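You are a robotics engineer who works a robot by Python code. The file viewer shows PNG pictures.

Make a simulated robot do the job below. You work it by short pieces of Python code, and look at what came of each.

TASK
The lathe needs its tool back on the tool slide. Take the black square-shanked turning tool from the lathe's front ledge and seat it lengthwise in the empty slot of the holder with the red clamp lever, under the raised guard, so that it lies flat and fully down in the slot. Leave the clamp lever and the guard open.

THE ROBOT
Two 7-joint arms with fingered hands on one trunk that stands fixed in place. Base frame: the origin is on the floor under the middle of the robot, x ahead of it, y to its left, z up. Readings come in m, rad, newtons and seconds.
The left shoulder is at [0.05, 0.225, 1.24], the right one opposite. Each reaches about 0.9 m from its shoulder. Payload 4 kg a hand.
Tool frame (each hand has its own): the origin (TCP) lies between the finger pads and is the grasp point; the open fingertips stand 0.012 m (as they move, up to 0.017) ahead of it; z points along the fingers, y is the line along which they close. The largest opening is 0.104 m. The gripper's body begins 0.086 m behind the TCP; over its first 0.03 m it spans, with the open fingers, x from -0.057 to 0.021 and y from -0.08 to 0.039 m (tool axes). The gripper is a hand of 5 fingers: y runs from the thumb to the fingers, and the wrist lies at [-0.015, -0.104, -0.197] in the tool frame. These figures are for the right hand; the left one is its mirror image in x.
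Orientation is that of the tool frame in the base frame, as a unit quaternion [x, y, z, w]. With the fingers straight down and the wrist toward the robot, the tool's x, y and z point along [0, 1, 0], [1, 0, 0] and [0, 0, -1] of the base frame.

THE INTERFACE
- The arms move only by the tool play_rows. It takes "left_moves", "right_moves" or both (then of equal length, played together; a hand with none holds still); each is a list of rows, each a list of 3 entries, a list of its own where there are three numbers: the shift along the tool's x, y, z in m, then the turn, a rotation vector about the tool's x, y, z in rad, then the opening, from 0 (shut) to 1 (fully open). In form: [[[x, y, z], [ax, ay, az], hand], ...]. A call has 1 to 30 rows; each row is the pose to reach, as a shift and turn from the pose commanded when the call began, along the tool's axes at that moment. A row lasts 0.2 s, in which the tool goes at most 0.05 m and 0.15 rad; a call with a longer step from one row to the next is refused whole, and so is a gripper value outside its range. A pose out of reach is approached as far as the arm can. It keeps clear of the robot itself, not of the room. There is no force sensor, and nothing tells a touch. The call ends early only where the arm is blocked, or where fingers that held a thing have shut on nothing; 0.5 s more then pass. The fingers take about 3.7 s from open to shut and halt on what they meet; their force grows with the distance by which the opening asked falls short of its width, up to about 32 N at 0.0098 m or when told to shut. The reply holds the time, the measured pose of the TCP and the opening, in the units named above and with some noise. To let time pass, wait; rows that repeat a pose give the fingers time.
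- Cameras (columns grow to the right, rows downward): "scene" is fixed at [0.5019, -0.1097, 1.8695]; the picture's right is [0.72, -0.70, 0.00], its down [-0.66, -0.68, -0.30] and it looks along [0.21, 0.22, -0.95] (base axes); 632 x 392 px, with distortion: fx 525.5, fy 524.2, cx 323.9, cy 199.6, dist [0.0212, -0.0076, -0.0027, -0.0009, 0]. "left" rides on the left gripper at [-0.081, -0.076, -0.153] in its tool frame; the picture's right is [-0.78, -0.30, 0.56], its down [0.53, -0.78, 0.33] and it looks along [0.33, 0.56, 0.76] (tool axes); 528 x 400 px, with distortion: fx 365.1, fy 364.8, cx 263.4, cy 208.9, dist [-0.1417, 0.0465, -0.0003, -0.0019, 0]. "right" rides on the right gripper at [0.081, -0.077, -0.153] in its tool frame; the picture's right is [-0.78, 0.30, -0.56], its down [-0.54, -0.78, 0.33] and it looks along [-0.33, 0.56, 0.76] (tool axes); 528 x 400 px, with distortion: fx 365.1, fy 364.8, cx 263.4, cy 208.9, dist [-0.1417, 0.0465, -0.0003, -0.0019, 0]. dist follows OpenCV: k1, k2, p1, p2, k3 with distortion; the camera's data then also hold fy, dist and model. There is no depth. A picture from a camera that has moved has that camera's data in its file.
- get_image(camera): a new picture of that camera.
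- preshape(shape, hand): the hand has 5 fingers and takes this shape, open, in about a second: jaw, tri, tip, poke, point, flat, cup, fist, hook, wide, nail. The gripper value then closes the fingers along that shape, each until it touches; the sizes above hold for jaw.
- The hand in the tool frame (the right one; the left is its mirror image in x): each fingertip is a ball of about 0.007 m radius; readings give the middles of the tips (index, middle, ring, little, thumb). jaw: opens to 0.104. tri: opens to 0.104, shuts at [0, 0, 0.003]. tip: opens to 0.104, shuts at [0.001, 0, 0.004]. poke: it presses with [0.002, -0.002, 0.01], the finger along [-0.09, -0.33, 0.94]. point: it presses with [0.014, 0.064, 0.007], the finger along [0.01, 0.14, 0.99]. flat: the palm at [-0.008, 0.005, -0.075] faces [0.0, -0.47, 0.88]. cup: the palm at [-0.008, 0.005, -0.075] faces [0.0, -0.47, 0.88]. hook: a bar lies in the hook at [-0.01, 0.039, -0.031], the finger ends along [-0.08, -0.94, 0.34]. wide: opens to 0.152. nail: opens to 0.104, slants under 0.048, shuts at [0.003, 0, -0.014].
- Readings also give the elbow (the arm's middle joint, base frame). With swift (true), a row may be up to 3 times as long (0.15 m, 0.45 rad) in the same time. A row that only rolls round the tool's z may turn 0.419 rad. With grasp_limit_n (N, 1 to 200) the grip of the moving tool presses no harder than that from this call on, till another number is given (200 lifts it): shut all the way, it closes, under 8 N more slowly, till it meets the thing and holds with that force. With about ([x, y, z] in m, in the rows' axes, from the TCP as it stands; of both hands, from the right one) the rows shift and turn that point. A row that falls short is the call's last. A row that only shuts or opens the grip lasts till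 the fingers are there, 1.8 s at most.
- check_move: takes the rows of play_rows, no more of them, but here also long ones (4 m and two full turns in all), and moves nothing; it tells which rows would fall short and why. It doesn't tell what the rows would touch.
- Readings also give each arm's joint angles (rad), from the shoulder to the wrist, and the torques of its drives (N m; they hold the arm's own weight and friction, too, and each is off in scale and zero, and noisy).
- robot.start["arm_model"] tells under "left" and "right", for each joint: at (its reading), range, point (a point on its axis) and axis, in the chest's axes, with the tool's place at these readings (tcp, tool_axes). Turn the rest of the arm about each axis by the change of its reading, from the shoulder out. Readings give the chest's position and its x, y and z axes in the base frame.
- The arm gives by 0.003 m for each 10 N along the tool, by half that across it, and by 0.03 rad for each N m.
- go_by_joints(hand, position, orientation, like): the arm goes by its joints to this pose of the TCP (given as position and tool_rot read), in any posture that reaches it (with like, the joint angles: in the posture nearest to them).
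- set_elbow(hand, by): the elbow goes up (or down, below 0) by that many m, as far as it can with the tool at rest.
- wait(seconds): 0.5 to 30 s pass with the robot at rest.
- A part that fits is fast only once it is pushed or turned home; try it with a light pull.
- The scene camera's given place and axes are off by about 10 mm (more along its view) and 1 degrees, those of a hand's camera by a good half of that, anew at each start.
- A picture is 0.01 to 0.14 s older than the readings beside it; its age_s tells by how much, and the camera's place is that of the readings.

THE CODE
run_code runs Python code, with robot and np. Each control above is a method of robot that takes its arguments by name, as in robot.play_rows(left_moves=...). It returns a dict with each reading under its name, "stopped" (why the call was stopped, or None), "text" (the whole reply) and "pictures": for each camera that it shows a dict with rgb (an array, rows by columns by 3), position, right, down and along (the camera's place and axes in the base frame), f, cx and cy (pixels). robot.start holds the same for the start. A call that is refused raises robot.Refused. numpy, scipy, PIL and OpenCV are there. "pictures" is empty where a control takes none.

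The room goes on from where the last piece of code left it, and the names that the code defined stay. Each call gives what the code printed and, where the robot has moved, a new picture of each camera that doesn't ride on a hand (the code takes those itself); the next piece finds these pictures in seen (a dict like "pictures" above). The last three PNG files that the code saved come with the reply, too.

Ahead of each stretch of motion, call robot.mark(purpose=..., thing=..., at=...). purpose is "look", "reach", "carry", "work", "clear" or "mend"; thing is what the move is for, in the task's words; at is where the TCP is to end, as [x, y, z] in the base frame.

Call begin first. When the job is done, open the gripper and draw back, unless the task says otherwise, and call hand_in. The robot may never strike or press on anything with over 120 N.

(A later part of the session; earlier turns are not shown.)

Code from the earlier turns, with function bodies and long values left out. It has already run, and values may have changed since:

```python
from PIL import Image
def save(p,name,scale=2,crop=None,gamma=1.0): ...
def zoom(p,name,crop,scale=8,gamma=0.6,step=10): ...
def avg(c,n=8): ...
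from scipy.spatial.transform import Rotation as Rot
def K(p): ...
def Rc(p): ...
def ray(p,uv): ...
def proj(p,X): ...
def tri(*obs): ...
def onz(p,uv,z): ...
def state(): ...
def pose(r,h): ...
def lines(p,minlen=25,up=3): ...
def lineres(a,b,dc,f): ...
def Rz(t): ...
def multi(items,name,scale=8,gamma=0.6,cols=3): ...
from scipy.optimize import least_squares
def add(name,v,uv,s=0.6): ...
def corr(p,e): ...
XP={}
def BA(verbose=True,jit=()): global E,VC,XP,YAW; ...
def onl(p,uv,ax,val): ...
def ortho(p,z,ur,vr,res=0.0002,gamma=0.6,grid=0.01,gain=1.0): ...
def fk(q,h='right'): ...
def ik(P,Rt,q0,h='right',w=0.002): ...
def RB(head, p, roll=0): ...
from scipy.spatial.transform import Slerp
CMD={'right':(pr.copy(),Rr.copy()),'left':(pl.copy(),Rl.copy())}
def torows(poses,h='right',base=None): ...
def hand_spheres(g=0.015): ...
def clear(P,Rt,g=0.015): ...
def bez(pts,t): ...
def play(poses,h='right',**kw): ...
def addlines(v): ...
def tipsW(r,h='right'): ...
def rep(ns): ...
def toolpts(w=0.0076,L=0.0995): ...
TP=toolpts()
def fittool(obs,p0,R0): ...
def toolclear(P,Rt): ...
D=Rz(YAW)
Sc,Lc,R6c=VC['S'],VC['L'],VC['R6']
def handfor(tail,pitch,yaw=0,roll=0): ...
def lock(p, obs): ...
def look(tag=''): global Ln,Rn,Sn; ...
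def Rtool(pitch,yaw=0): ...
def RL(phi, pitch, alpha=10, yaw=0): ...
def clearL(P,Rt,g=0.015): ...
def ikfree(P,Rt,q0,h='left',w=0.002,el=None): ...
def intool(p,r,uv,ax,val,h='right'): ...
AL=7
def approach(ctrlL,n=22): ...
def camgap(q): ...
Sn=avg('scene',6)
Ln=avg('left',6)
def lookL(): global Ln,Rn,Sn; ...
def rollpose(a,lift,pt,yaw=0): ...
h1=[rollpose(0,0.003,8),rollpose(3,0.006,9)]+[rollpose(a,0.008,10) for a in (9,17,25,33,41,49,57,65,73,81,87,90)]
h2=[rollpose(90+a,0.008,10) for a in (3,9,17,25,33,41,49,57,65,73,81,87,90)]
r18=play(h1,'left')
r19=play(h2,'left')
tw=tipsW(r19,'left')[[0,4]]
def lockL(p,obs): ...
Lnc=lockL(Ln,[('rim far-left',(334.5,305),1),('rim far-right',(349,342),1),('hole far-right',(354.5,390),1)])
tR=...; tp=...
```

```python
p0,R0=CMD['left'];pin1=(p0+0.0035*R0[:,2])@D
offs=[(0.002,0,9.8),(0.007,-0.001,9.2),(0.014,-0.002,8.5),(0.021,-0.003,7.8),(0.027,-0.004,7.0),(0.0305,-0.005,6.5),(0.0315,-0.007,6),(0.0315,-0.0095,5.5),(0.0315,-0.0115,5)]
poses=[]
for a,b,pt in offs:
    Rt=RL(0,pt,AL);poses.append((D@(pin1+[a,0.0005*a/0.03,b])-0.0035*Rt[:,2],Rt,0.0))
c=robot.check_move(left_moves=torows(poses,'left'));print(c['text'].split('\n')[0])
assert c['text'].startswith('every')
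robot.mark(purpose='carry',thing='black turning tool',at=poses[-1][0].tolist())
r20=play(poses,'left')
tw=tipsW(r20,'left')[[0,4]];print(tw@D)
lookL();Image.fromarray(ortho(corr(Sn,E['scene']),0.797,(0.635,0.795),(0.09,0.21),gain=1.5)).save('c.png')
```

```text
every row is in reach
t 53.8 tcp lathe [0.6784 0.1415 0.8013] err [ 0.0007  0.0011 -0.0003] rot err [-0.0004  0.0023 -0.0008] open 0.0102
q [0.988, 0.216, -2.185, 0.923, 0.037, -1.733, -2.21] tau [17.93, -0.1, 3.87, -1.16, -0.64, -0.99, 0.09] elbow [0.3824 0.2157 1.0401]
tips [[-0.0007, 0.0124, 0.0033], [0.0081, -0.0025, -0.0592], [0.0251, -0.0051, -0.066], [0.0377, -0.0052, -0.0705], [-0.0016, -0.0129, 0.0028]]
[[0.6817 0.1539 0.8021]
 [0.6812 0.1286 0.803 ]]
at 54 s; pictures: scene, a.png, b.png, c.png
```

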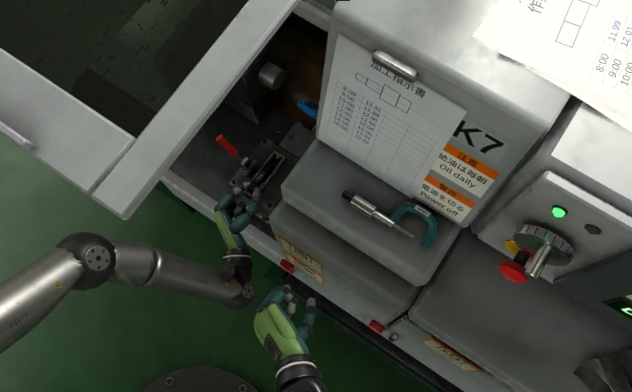

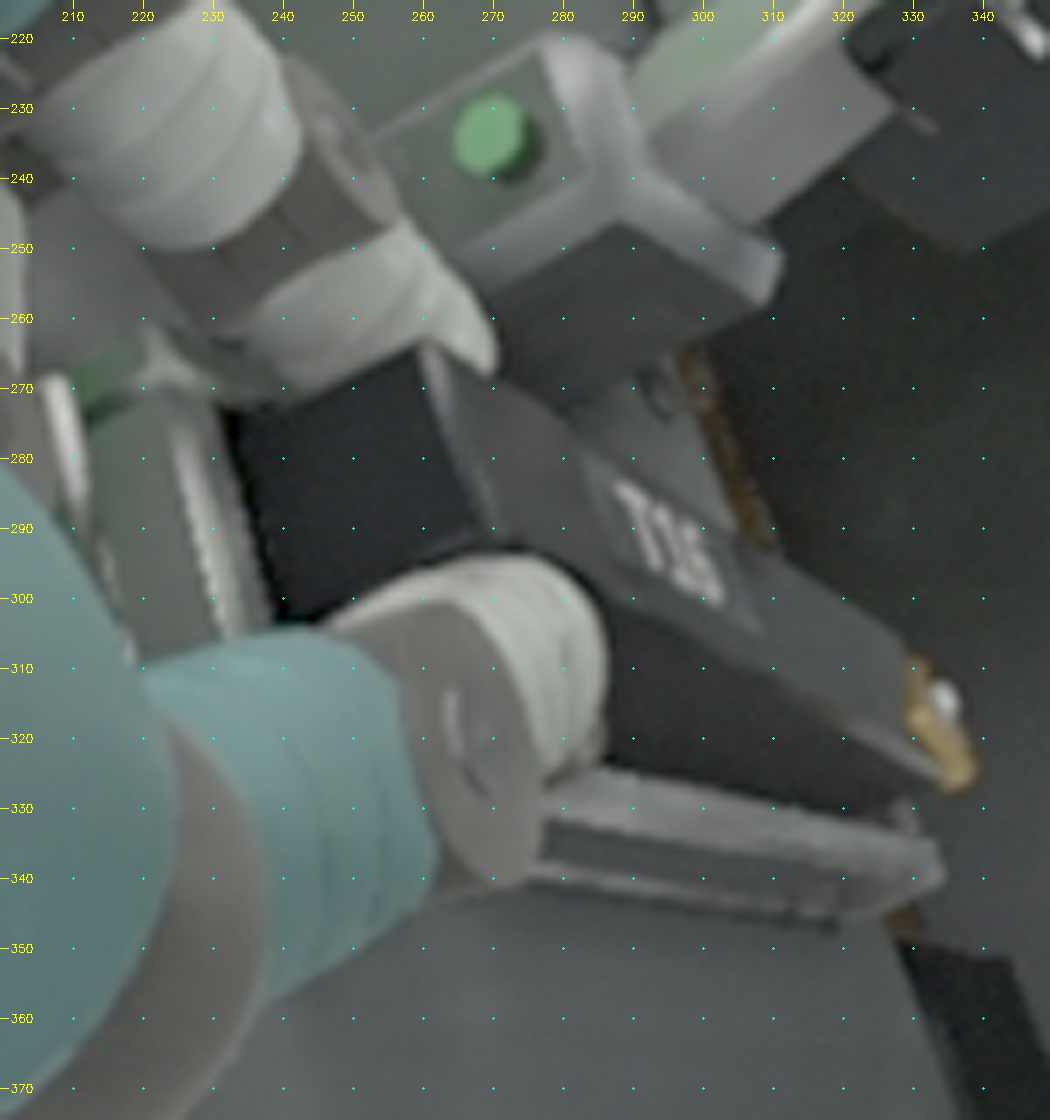

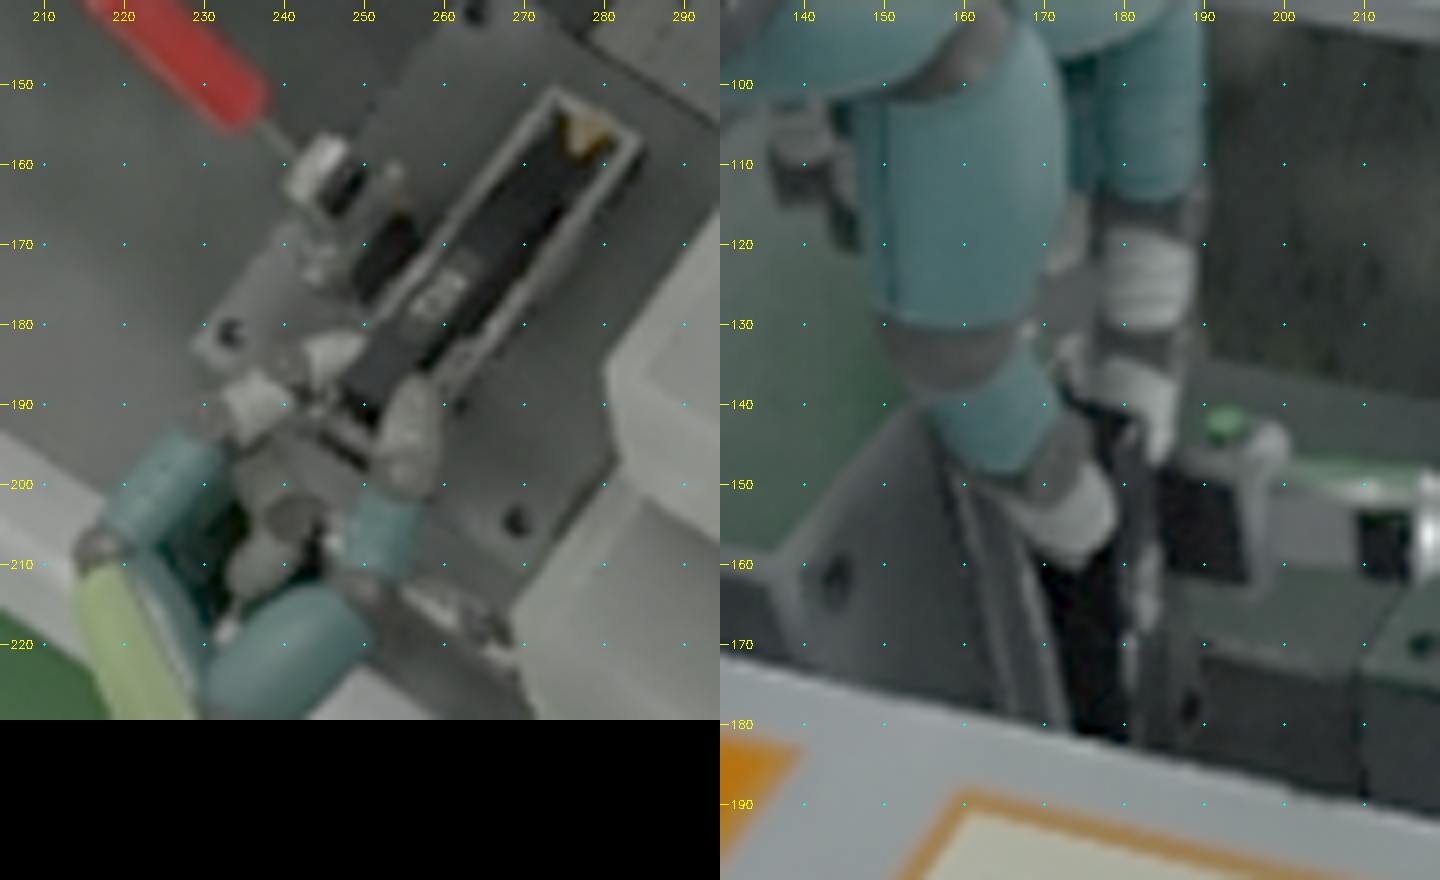

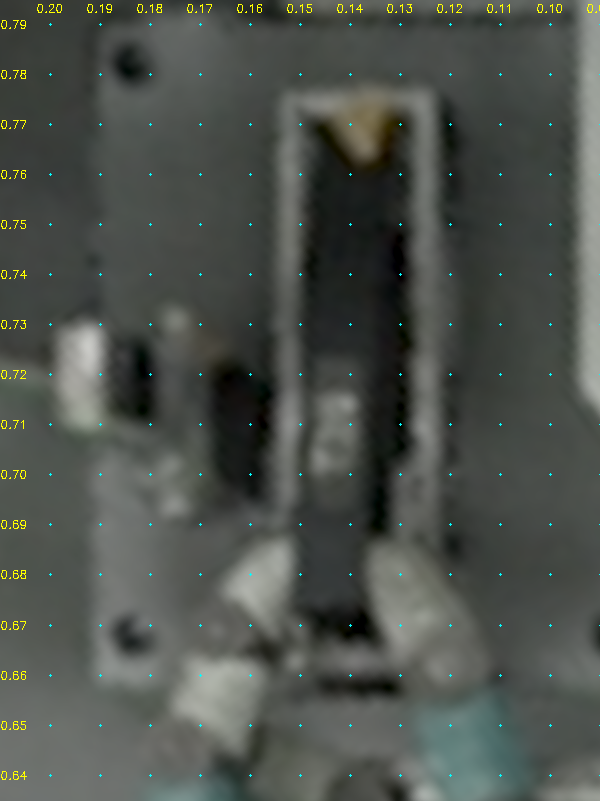

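```python
p0,R0=CMD['left']
Pend=D@[0.54,0.17,0.86]
robot.mark(purpose='clear',thing='black turning tool',at=Pend.tolist())
r21=play([(p0,R0,0.24)],'left')
print(tipsW(r21,'left')[[0,4]]@D)
lookL();Image.fromarray(ortho(corr(Sn,E['scene']),0.797,(0.635,0.795),(0.09,0.21),gain=1.5)).save('c.png')
```

```text
t 55.3 tcp lathe [0.6775 0.1408 0.8004] err [-0.0002  0.0005 -0.0012] rot err [-0.0002  0.0037 -0.0009] open 0.0282
q [0.986, 0.215, -2.185, 0.922, 0.037, -1.731, -2.21] tau [17.46, 0.25, 3.44, -0.95, -0.43, -0.94, 0.01] elbow [0.3824 0.2157 1.0401]
tips [[0.0014, 0.0201, 0.0034], [0.0087, -0.0042, -0.0494], [0.0252, -0.007, -0.0569], [0.0369, -0.007, -0.0629], [0.0002, -0.0216, 0.0024]]
[[0.681  0.1609 0.7991]
 [0.6799 0.1192 0.8003]]
at 55 s; pictures: scene, a.png, b.png, c.png
```

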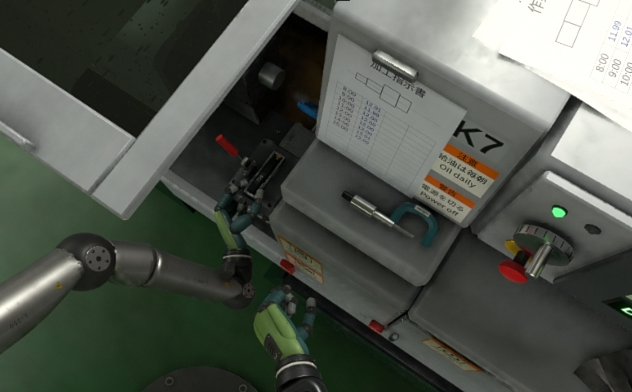

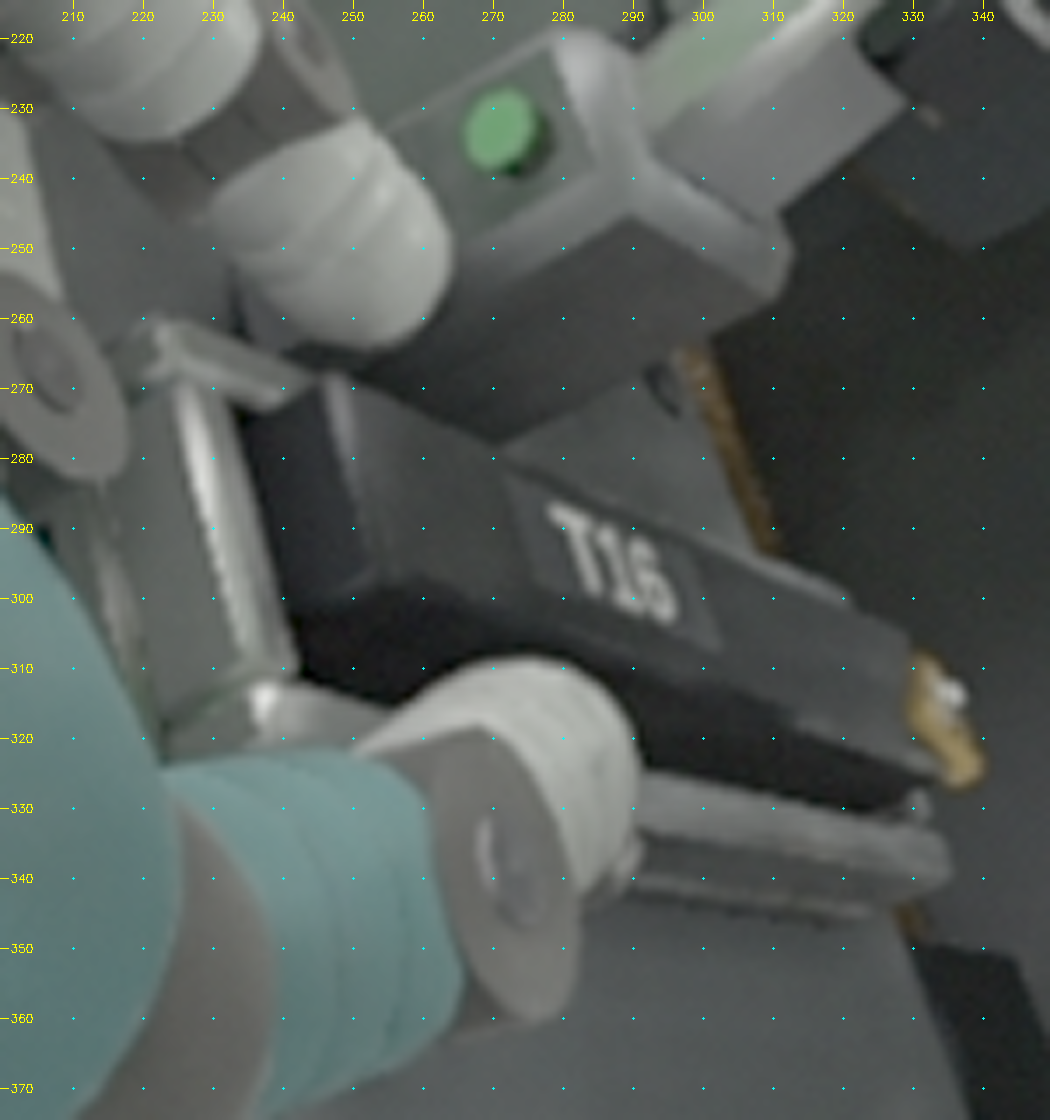

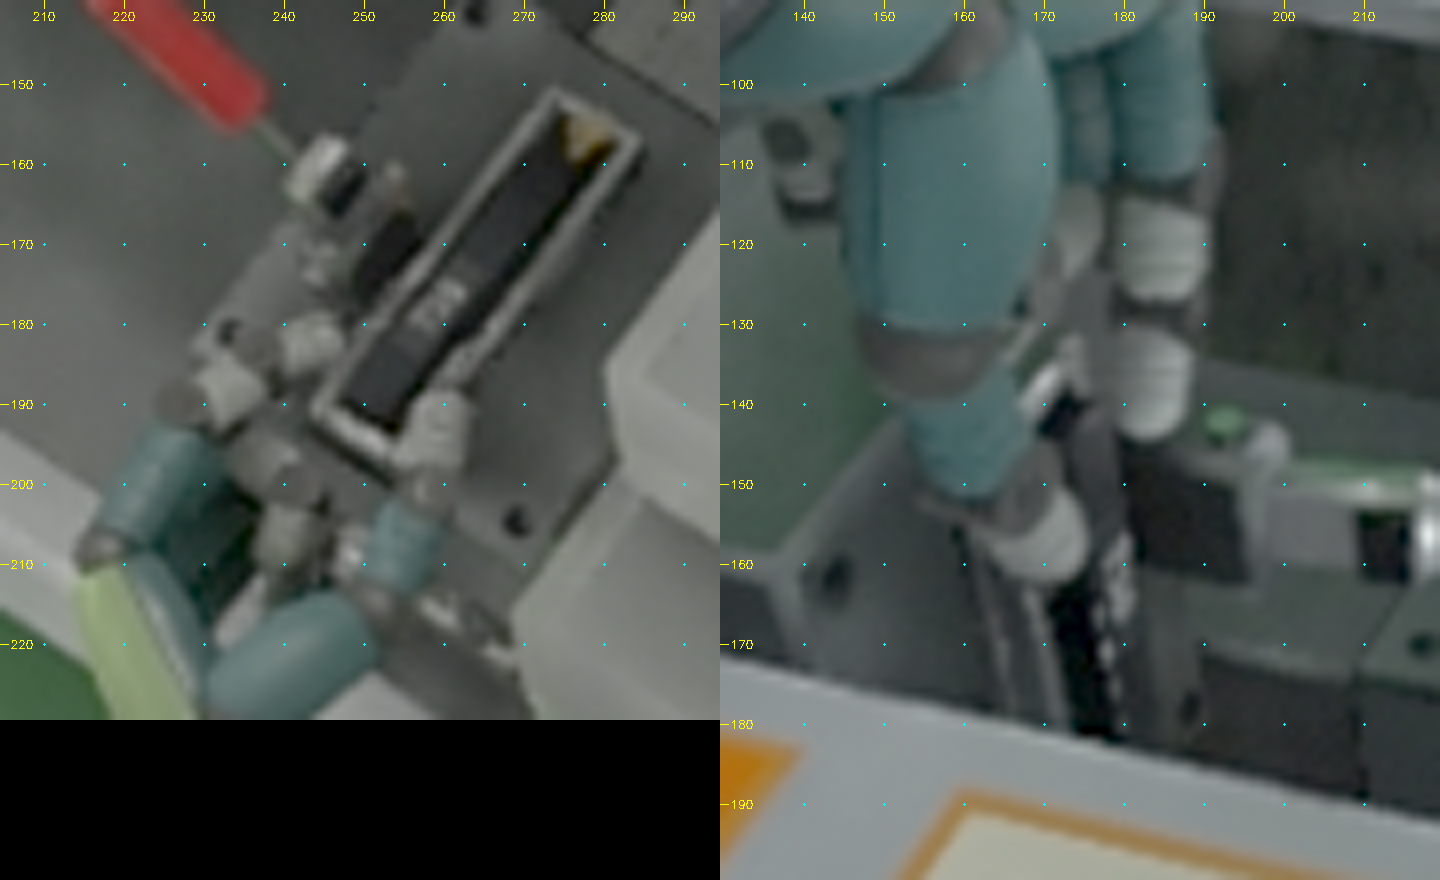

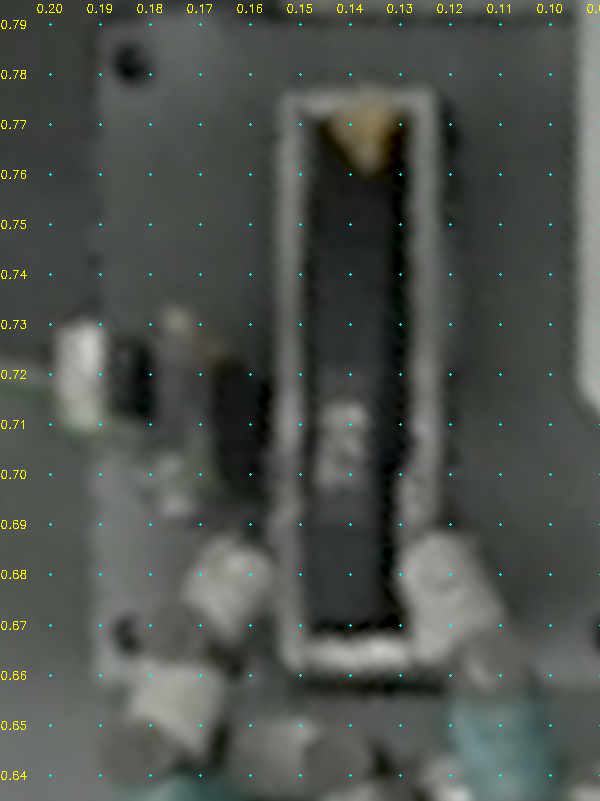

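```python
p0,R0=CMD['left'];Pend=D@[0.52,0.19,0.84];Rend=Rz(np.radians(-12))@RL(0,17,AL);sl=Slerp([0,1],Rot.from_matrix([R0,Rend]))
ctrl=[p0,p0+D@[-0.08,0,0.015],Pend];n=13;poses=[]
for i in range(1,n+1):
    s=i/n;t=0.2*s+0.8*(3*s*s-2*s**3);poses.append((bez(ctrl,t),sl(t*t).as_matrix(),0.24+0.5*max(0,s-0.2)/0.8))
print([clearL(P,Rt,0.05*g+0.008)[0] for P,Rt,g in poses[3:]])
c=robot.check_move(left_moves=torows(poses,'left'));print(c['text'].split('\n')[0])
assert c['text'].startswith('every')
robot.mark(purpose='clear',thing='black turning tool',at=Pend.tolist())
r22=play(poses,'left')
Rn=avg('right',8);Sn=avg('scene',8);Ln=avg('left',8)
save(Ln,'a.png',2,gamma=0.6);multi([(Sn,(205,125,295,215)),(Rn,(130,100,280,200))],'b.png',6,gamma=0.5,cols=2);save(Sn,'c.png',2,gamma=0.7)
```

```text
[('block', (0.022, 32)), ('block', (0.035, 32)), ('tray', (0.045, 15)), ('tray', (0.056, 15)), ('tray', (0.07, 15)), ('tray', (0.084, 15)), ('tray', (0.098, 15)), ('tray', (0.11, 15)), ('tray', (0.118, 11)), ('tray', (0.122, 11))]
every row is in reach
t 58.3 tcp lathe [0.5193 0.1908 0.84  ] err [-0.0007  0.0008  0.    ] rot err [-0.002   0.0029  0.0006] open 0.0757
q [0.922, 0.723, -2.079, 1.843, -0.374, -1.979, -2.461] tau [12.51, 3.18, 4.33, 2.43, -0.58, -0.77, -0.01] elbow [0.3415 0.3823 1.0655]
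tips [[-0.0003, 0.0449, 0.0043], [0.0085, -0.0043, -0.0467], [0.0249, -0.0072, -0.0549], [0.0356, -0.0075, -0.061], [-0.0001, -0.0464, 0.0031]]
at 58 s; pictures: scene, a.png, b.png, c.png
```

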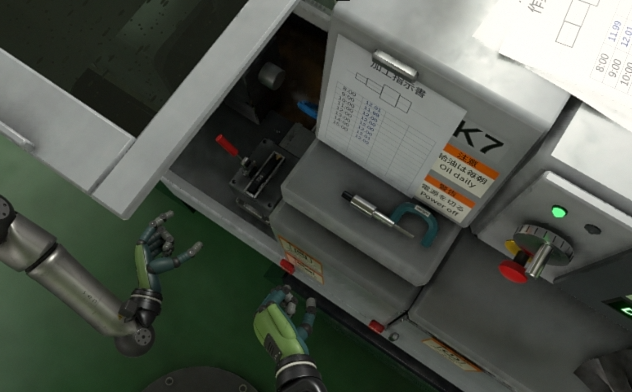

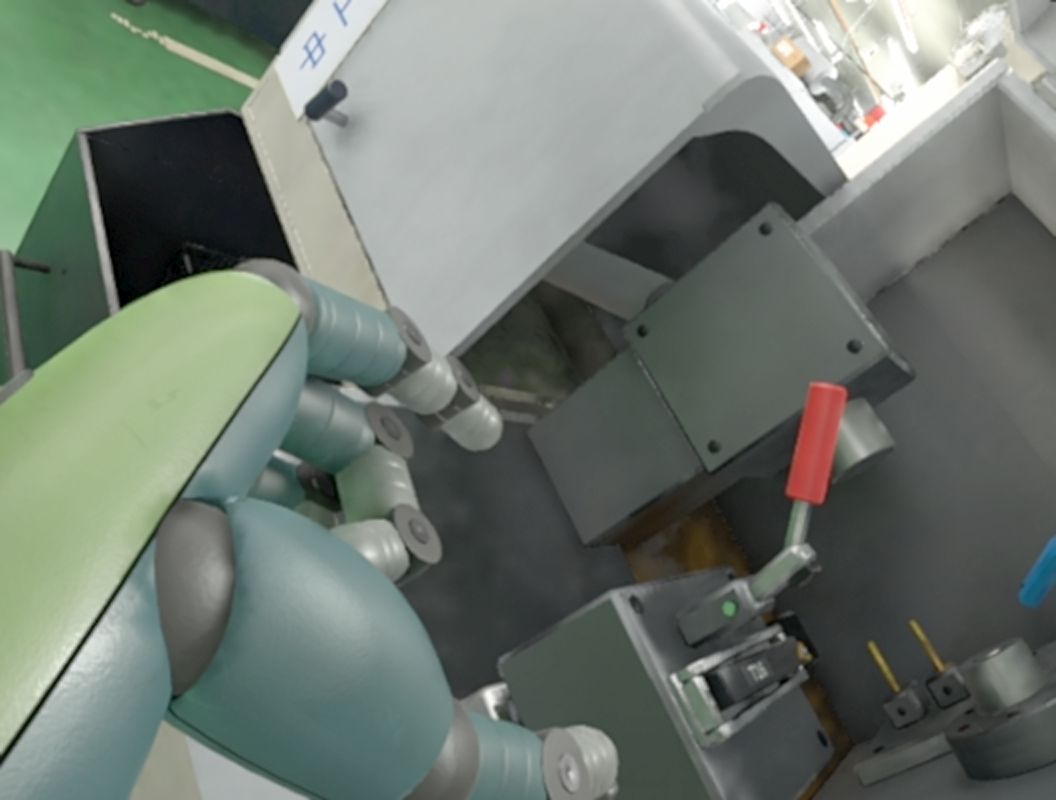

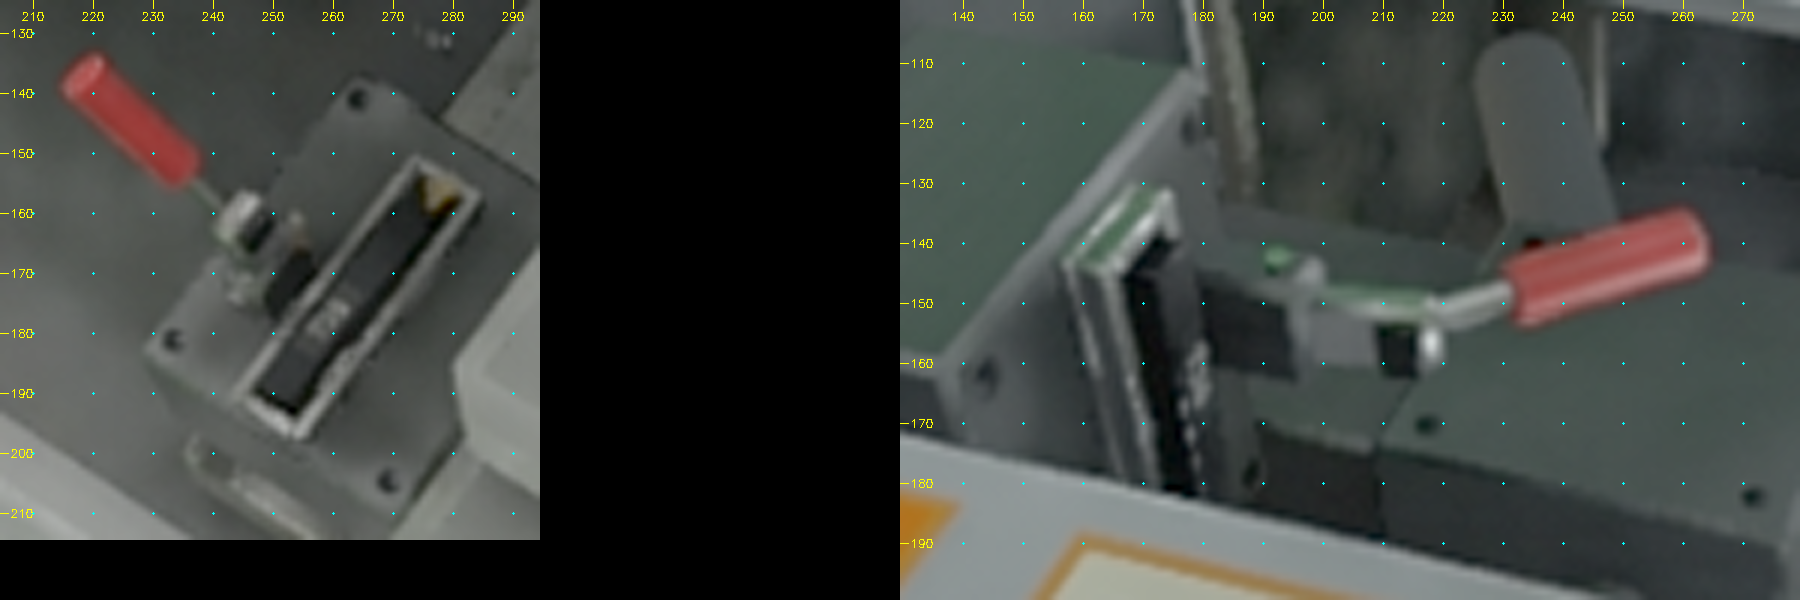

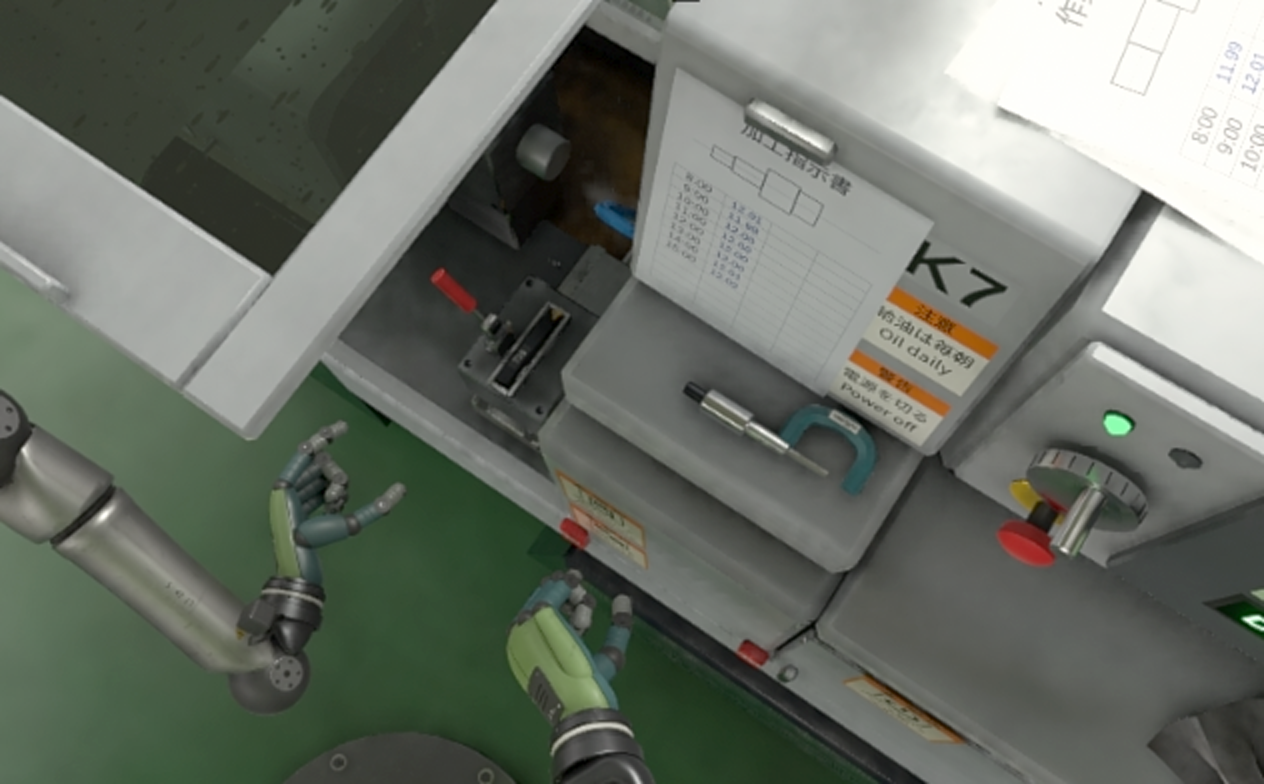

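```python
zoom(Ln,'a.png',(305,280,425,385),9,gamma=0.5)
Lnc=lockL(Ln,[('hole near-left',(317.8,302),0.7),('hole far-right',(411.3,368.5),0.7),('hole far-left',(366,287.5),1)])
Rnc=lock(Rn,[('hole near-left',(178,121),0.7),('hole near-right',(144,162),0.5),('hole far-left',(188.3,178),0.7)])
for nme,o in (('label',[(Sc,(259,177.5)),(Rnc,(179,162)),(Lnc,(378.3,335))]),('insert',[(Sc,(277.7,156.3)),(Lnc,(401,326))])):
    X,e=tri(*o);print(nme,X@D,e,'-> underside z',round((X[2]-TP[nme][2]-0.0076),4))
print('slot floor z 0.787')
```

```text
lock [ 0.2 -0.3 -0.5 -0.4  0.1  1.   0.3 -0.7  0.3 -0.4 -0.3  0.8]
lock [-0.3 -0.8  0.5  0.6  0.1 -0.  -0.1  0.8 -0.1  0.5  0.2  0.1] slot appears shifted by [-0.0005 -0.0005 -0.0015]
label [0.7051 0.1407 0.8019] [0.0002 0.0002 0.    ] -> underside z 0.7857
insert [0.768  0.1361 0.802 ] [0.0003 0.0003] -> underside z 0.7852
slot floor z 0.787
at 58 s; pictures: a.png
```

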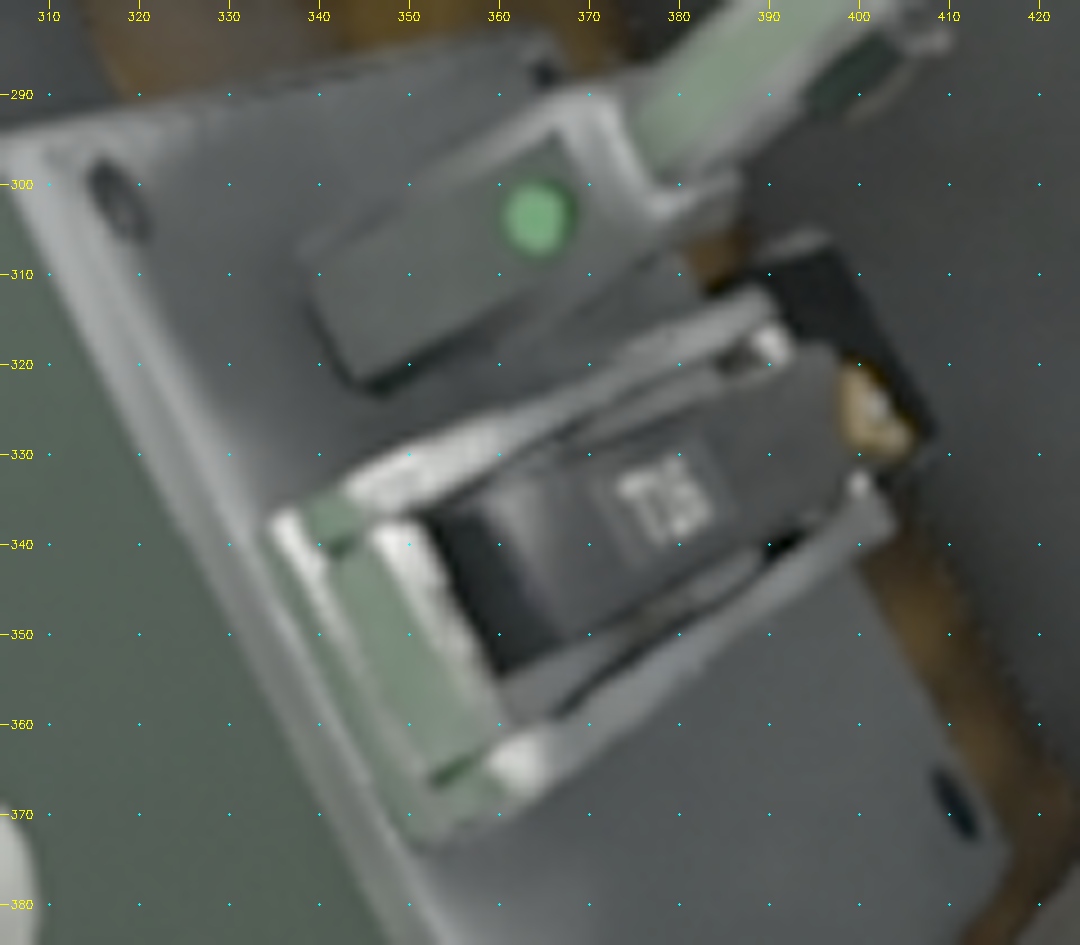

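Request:
hand_in()

```text
Handed in.
```

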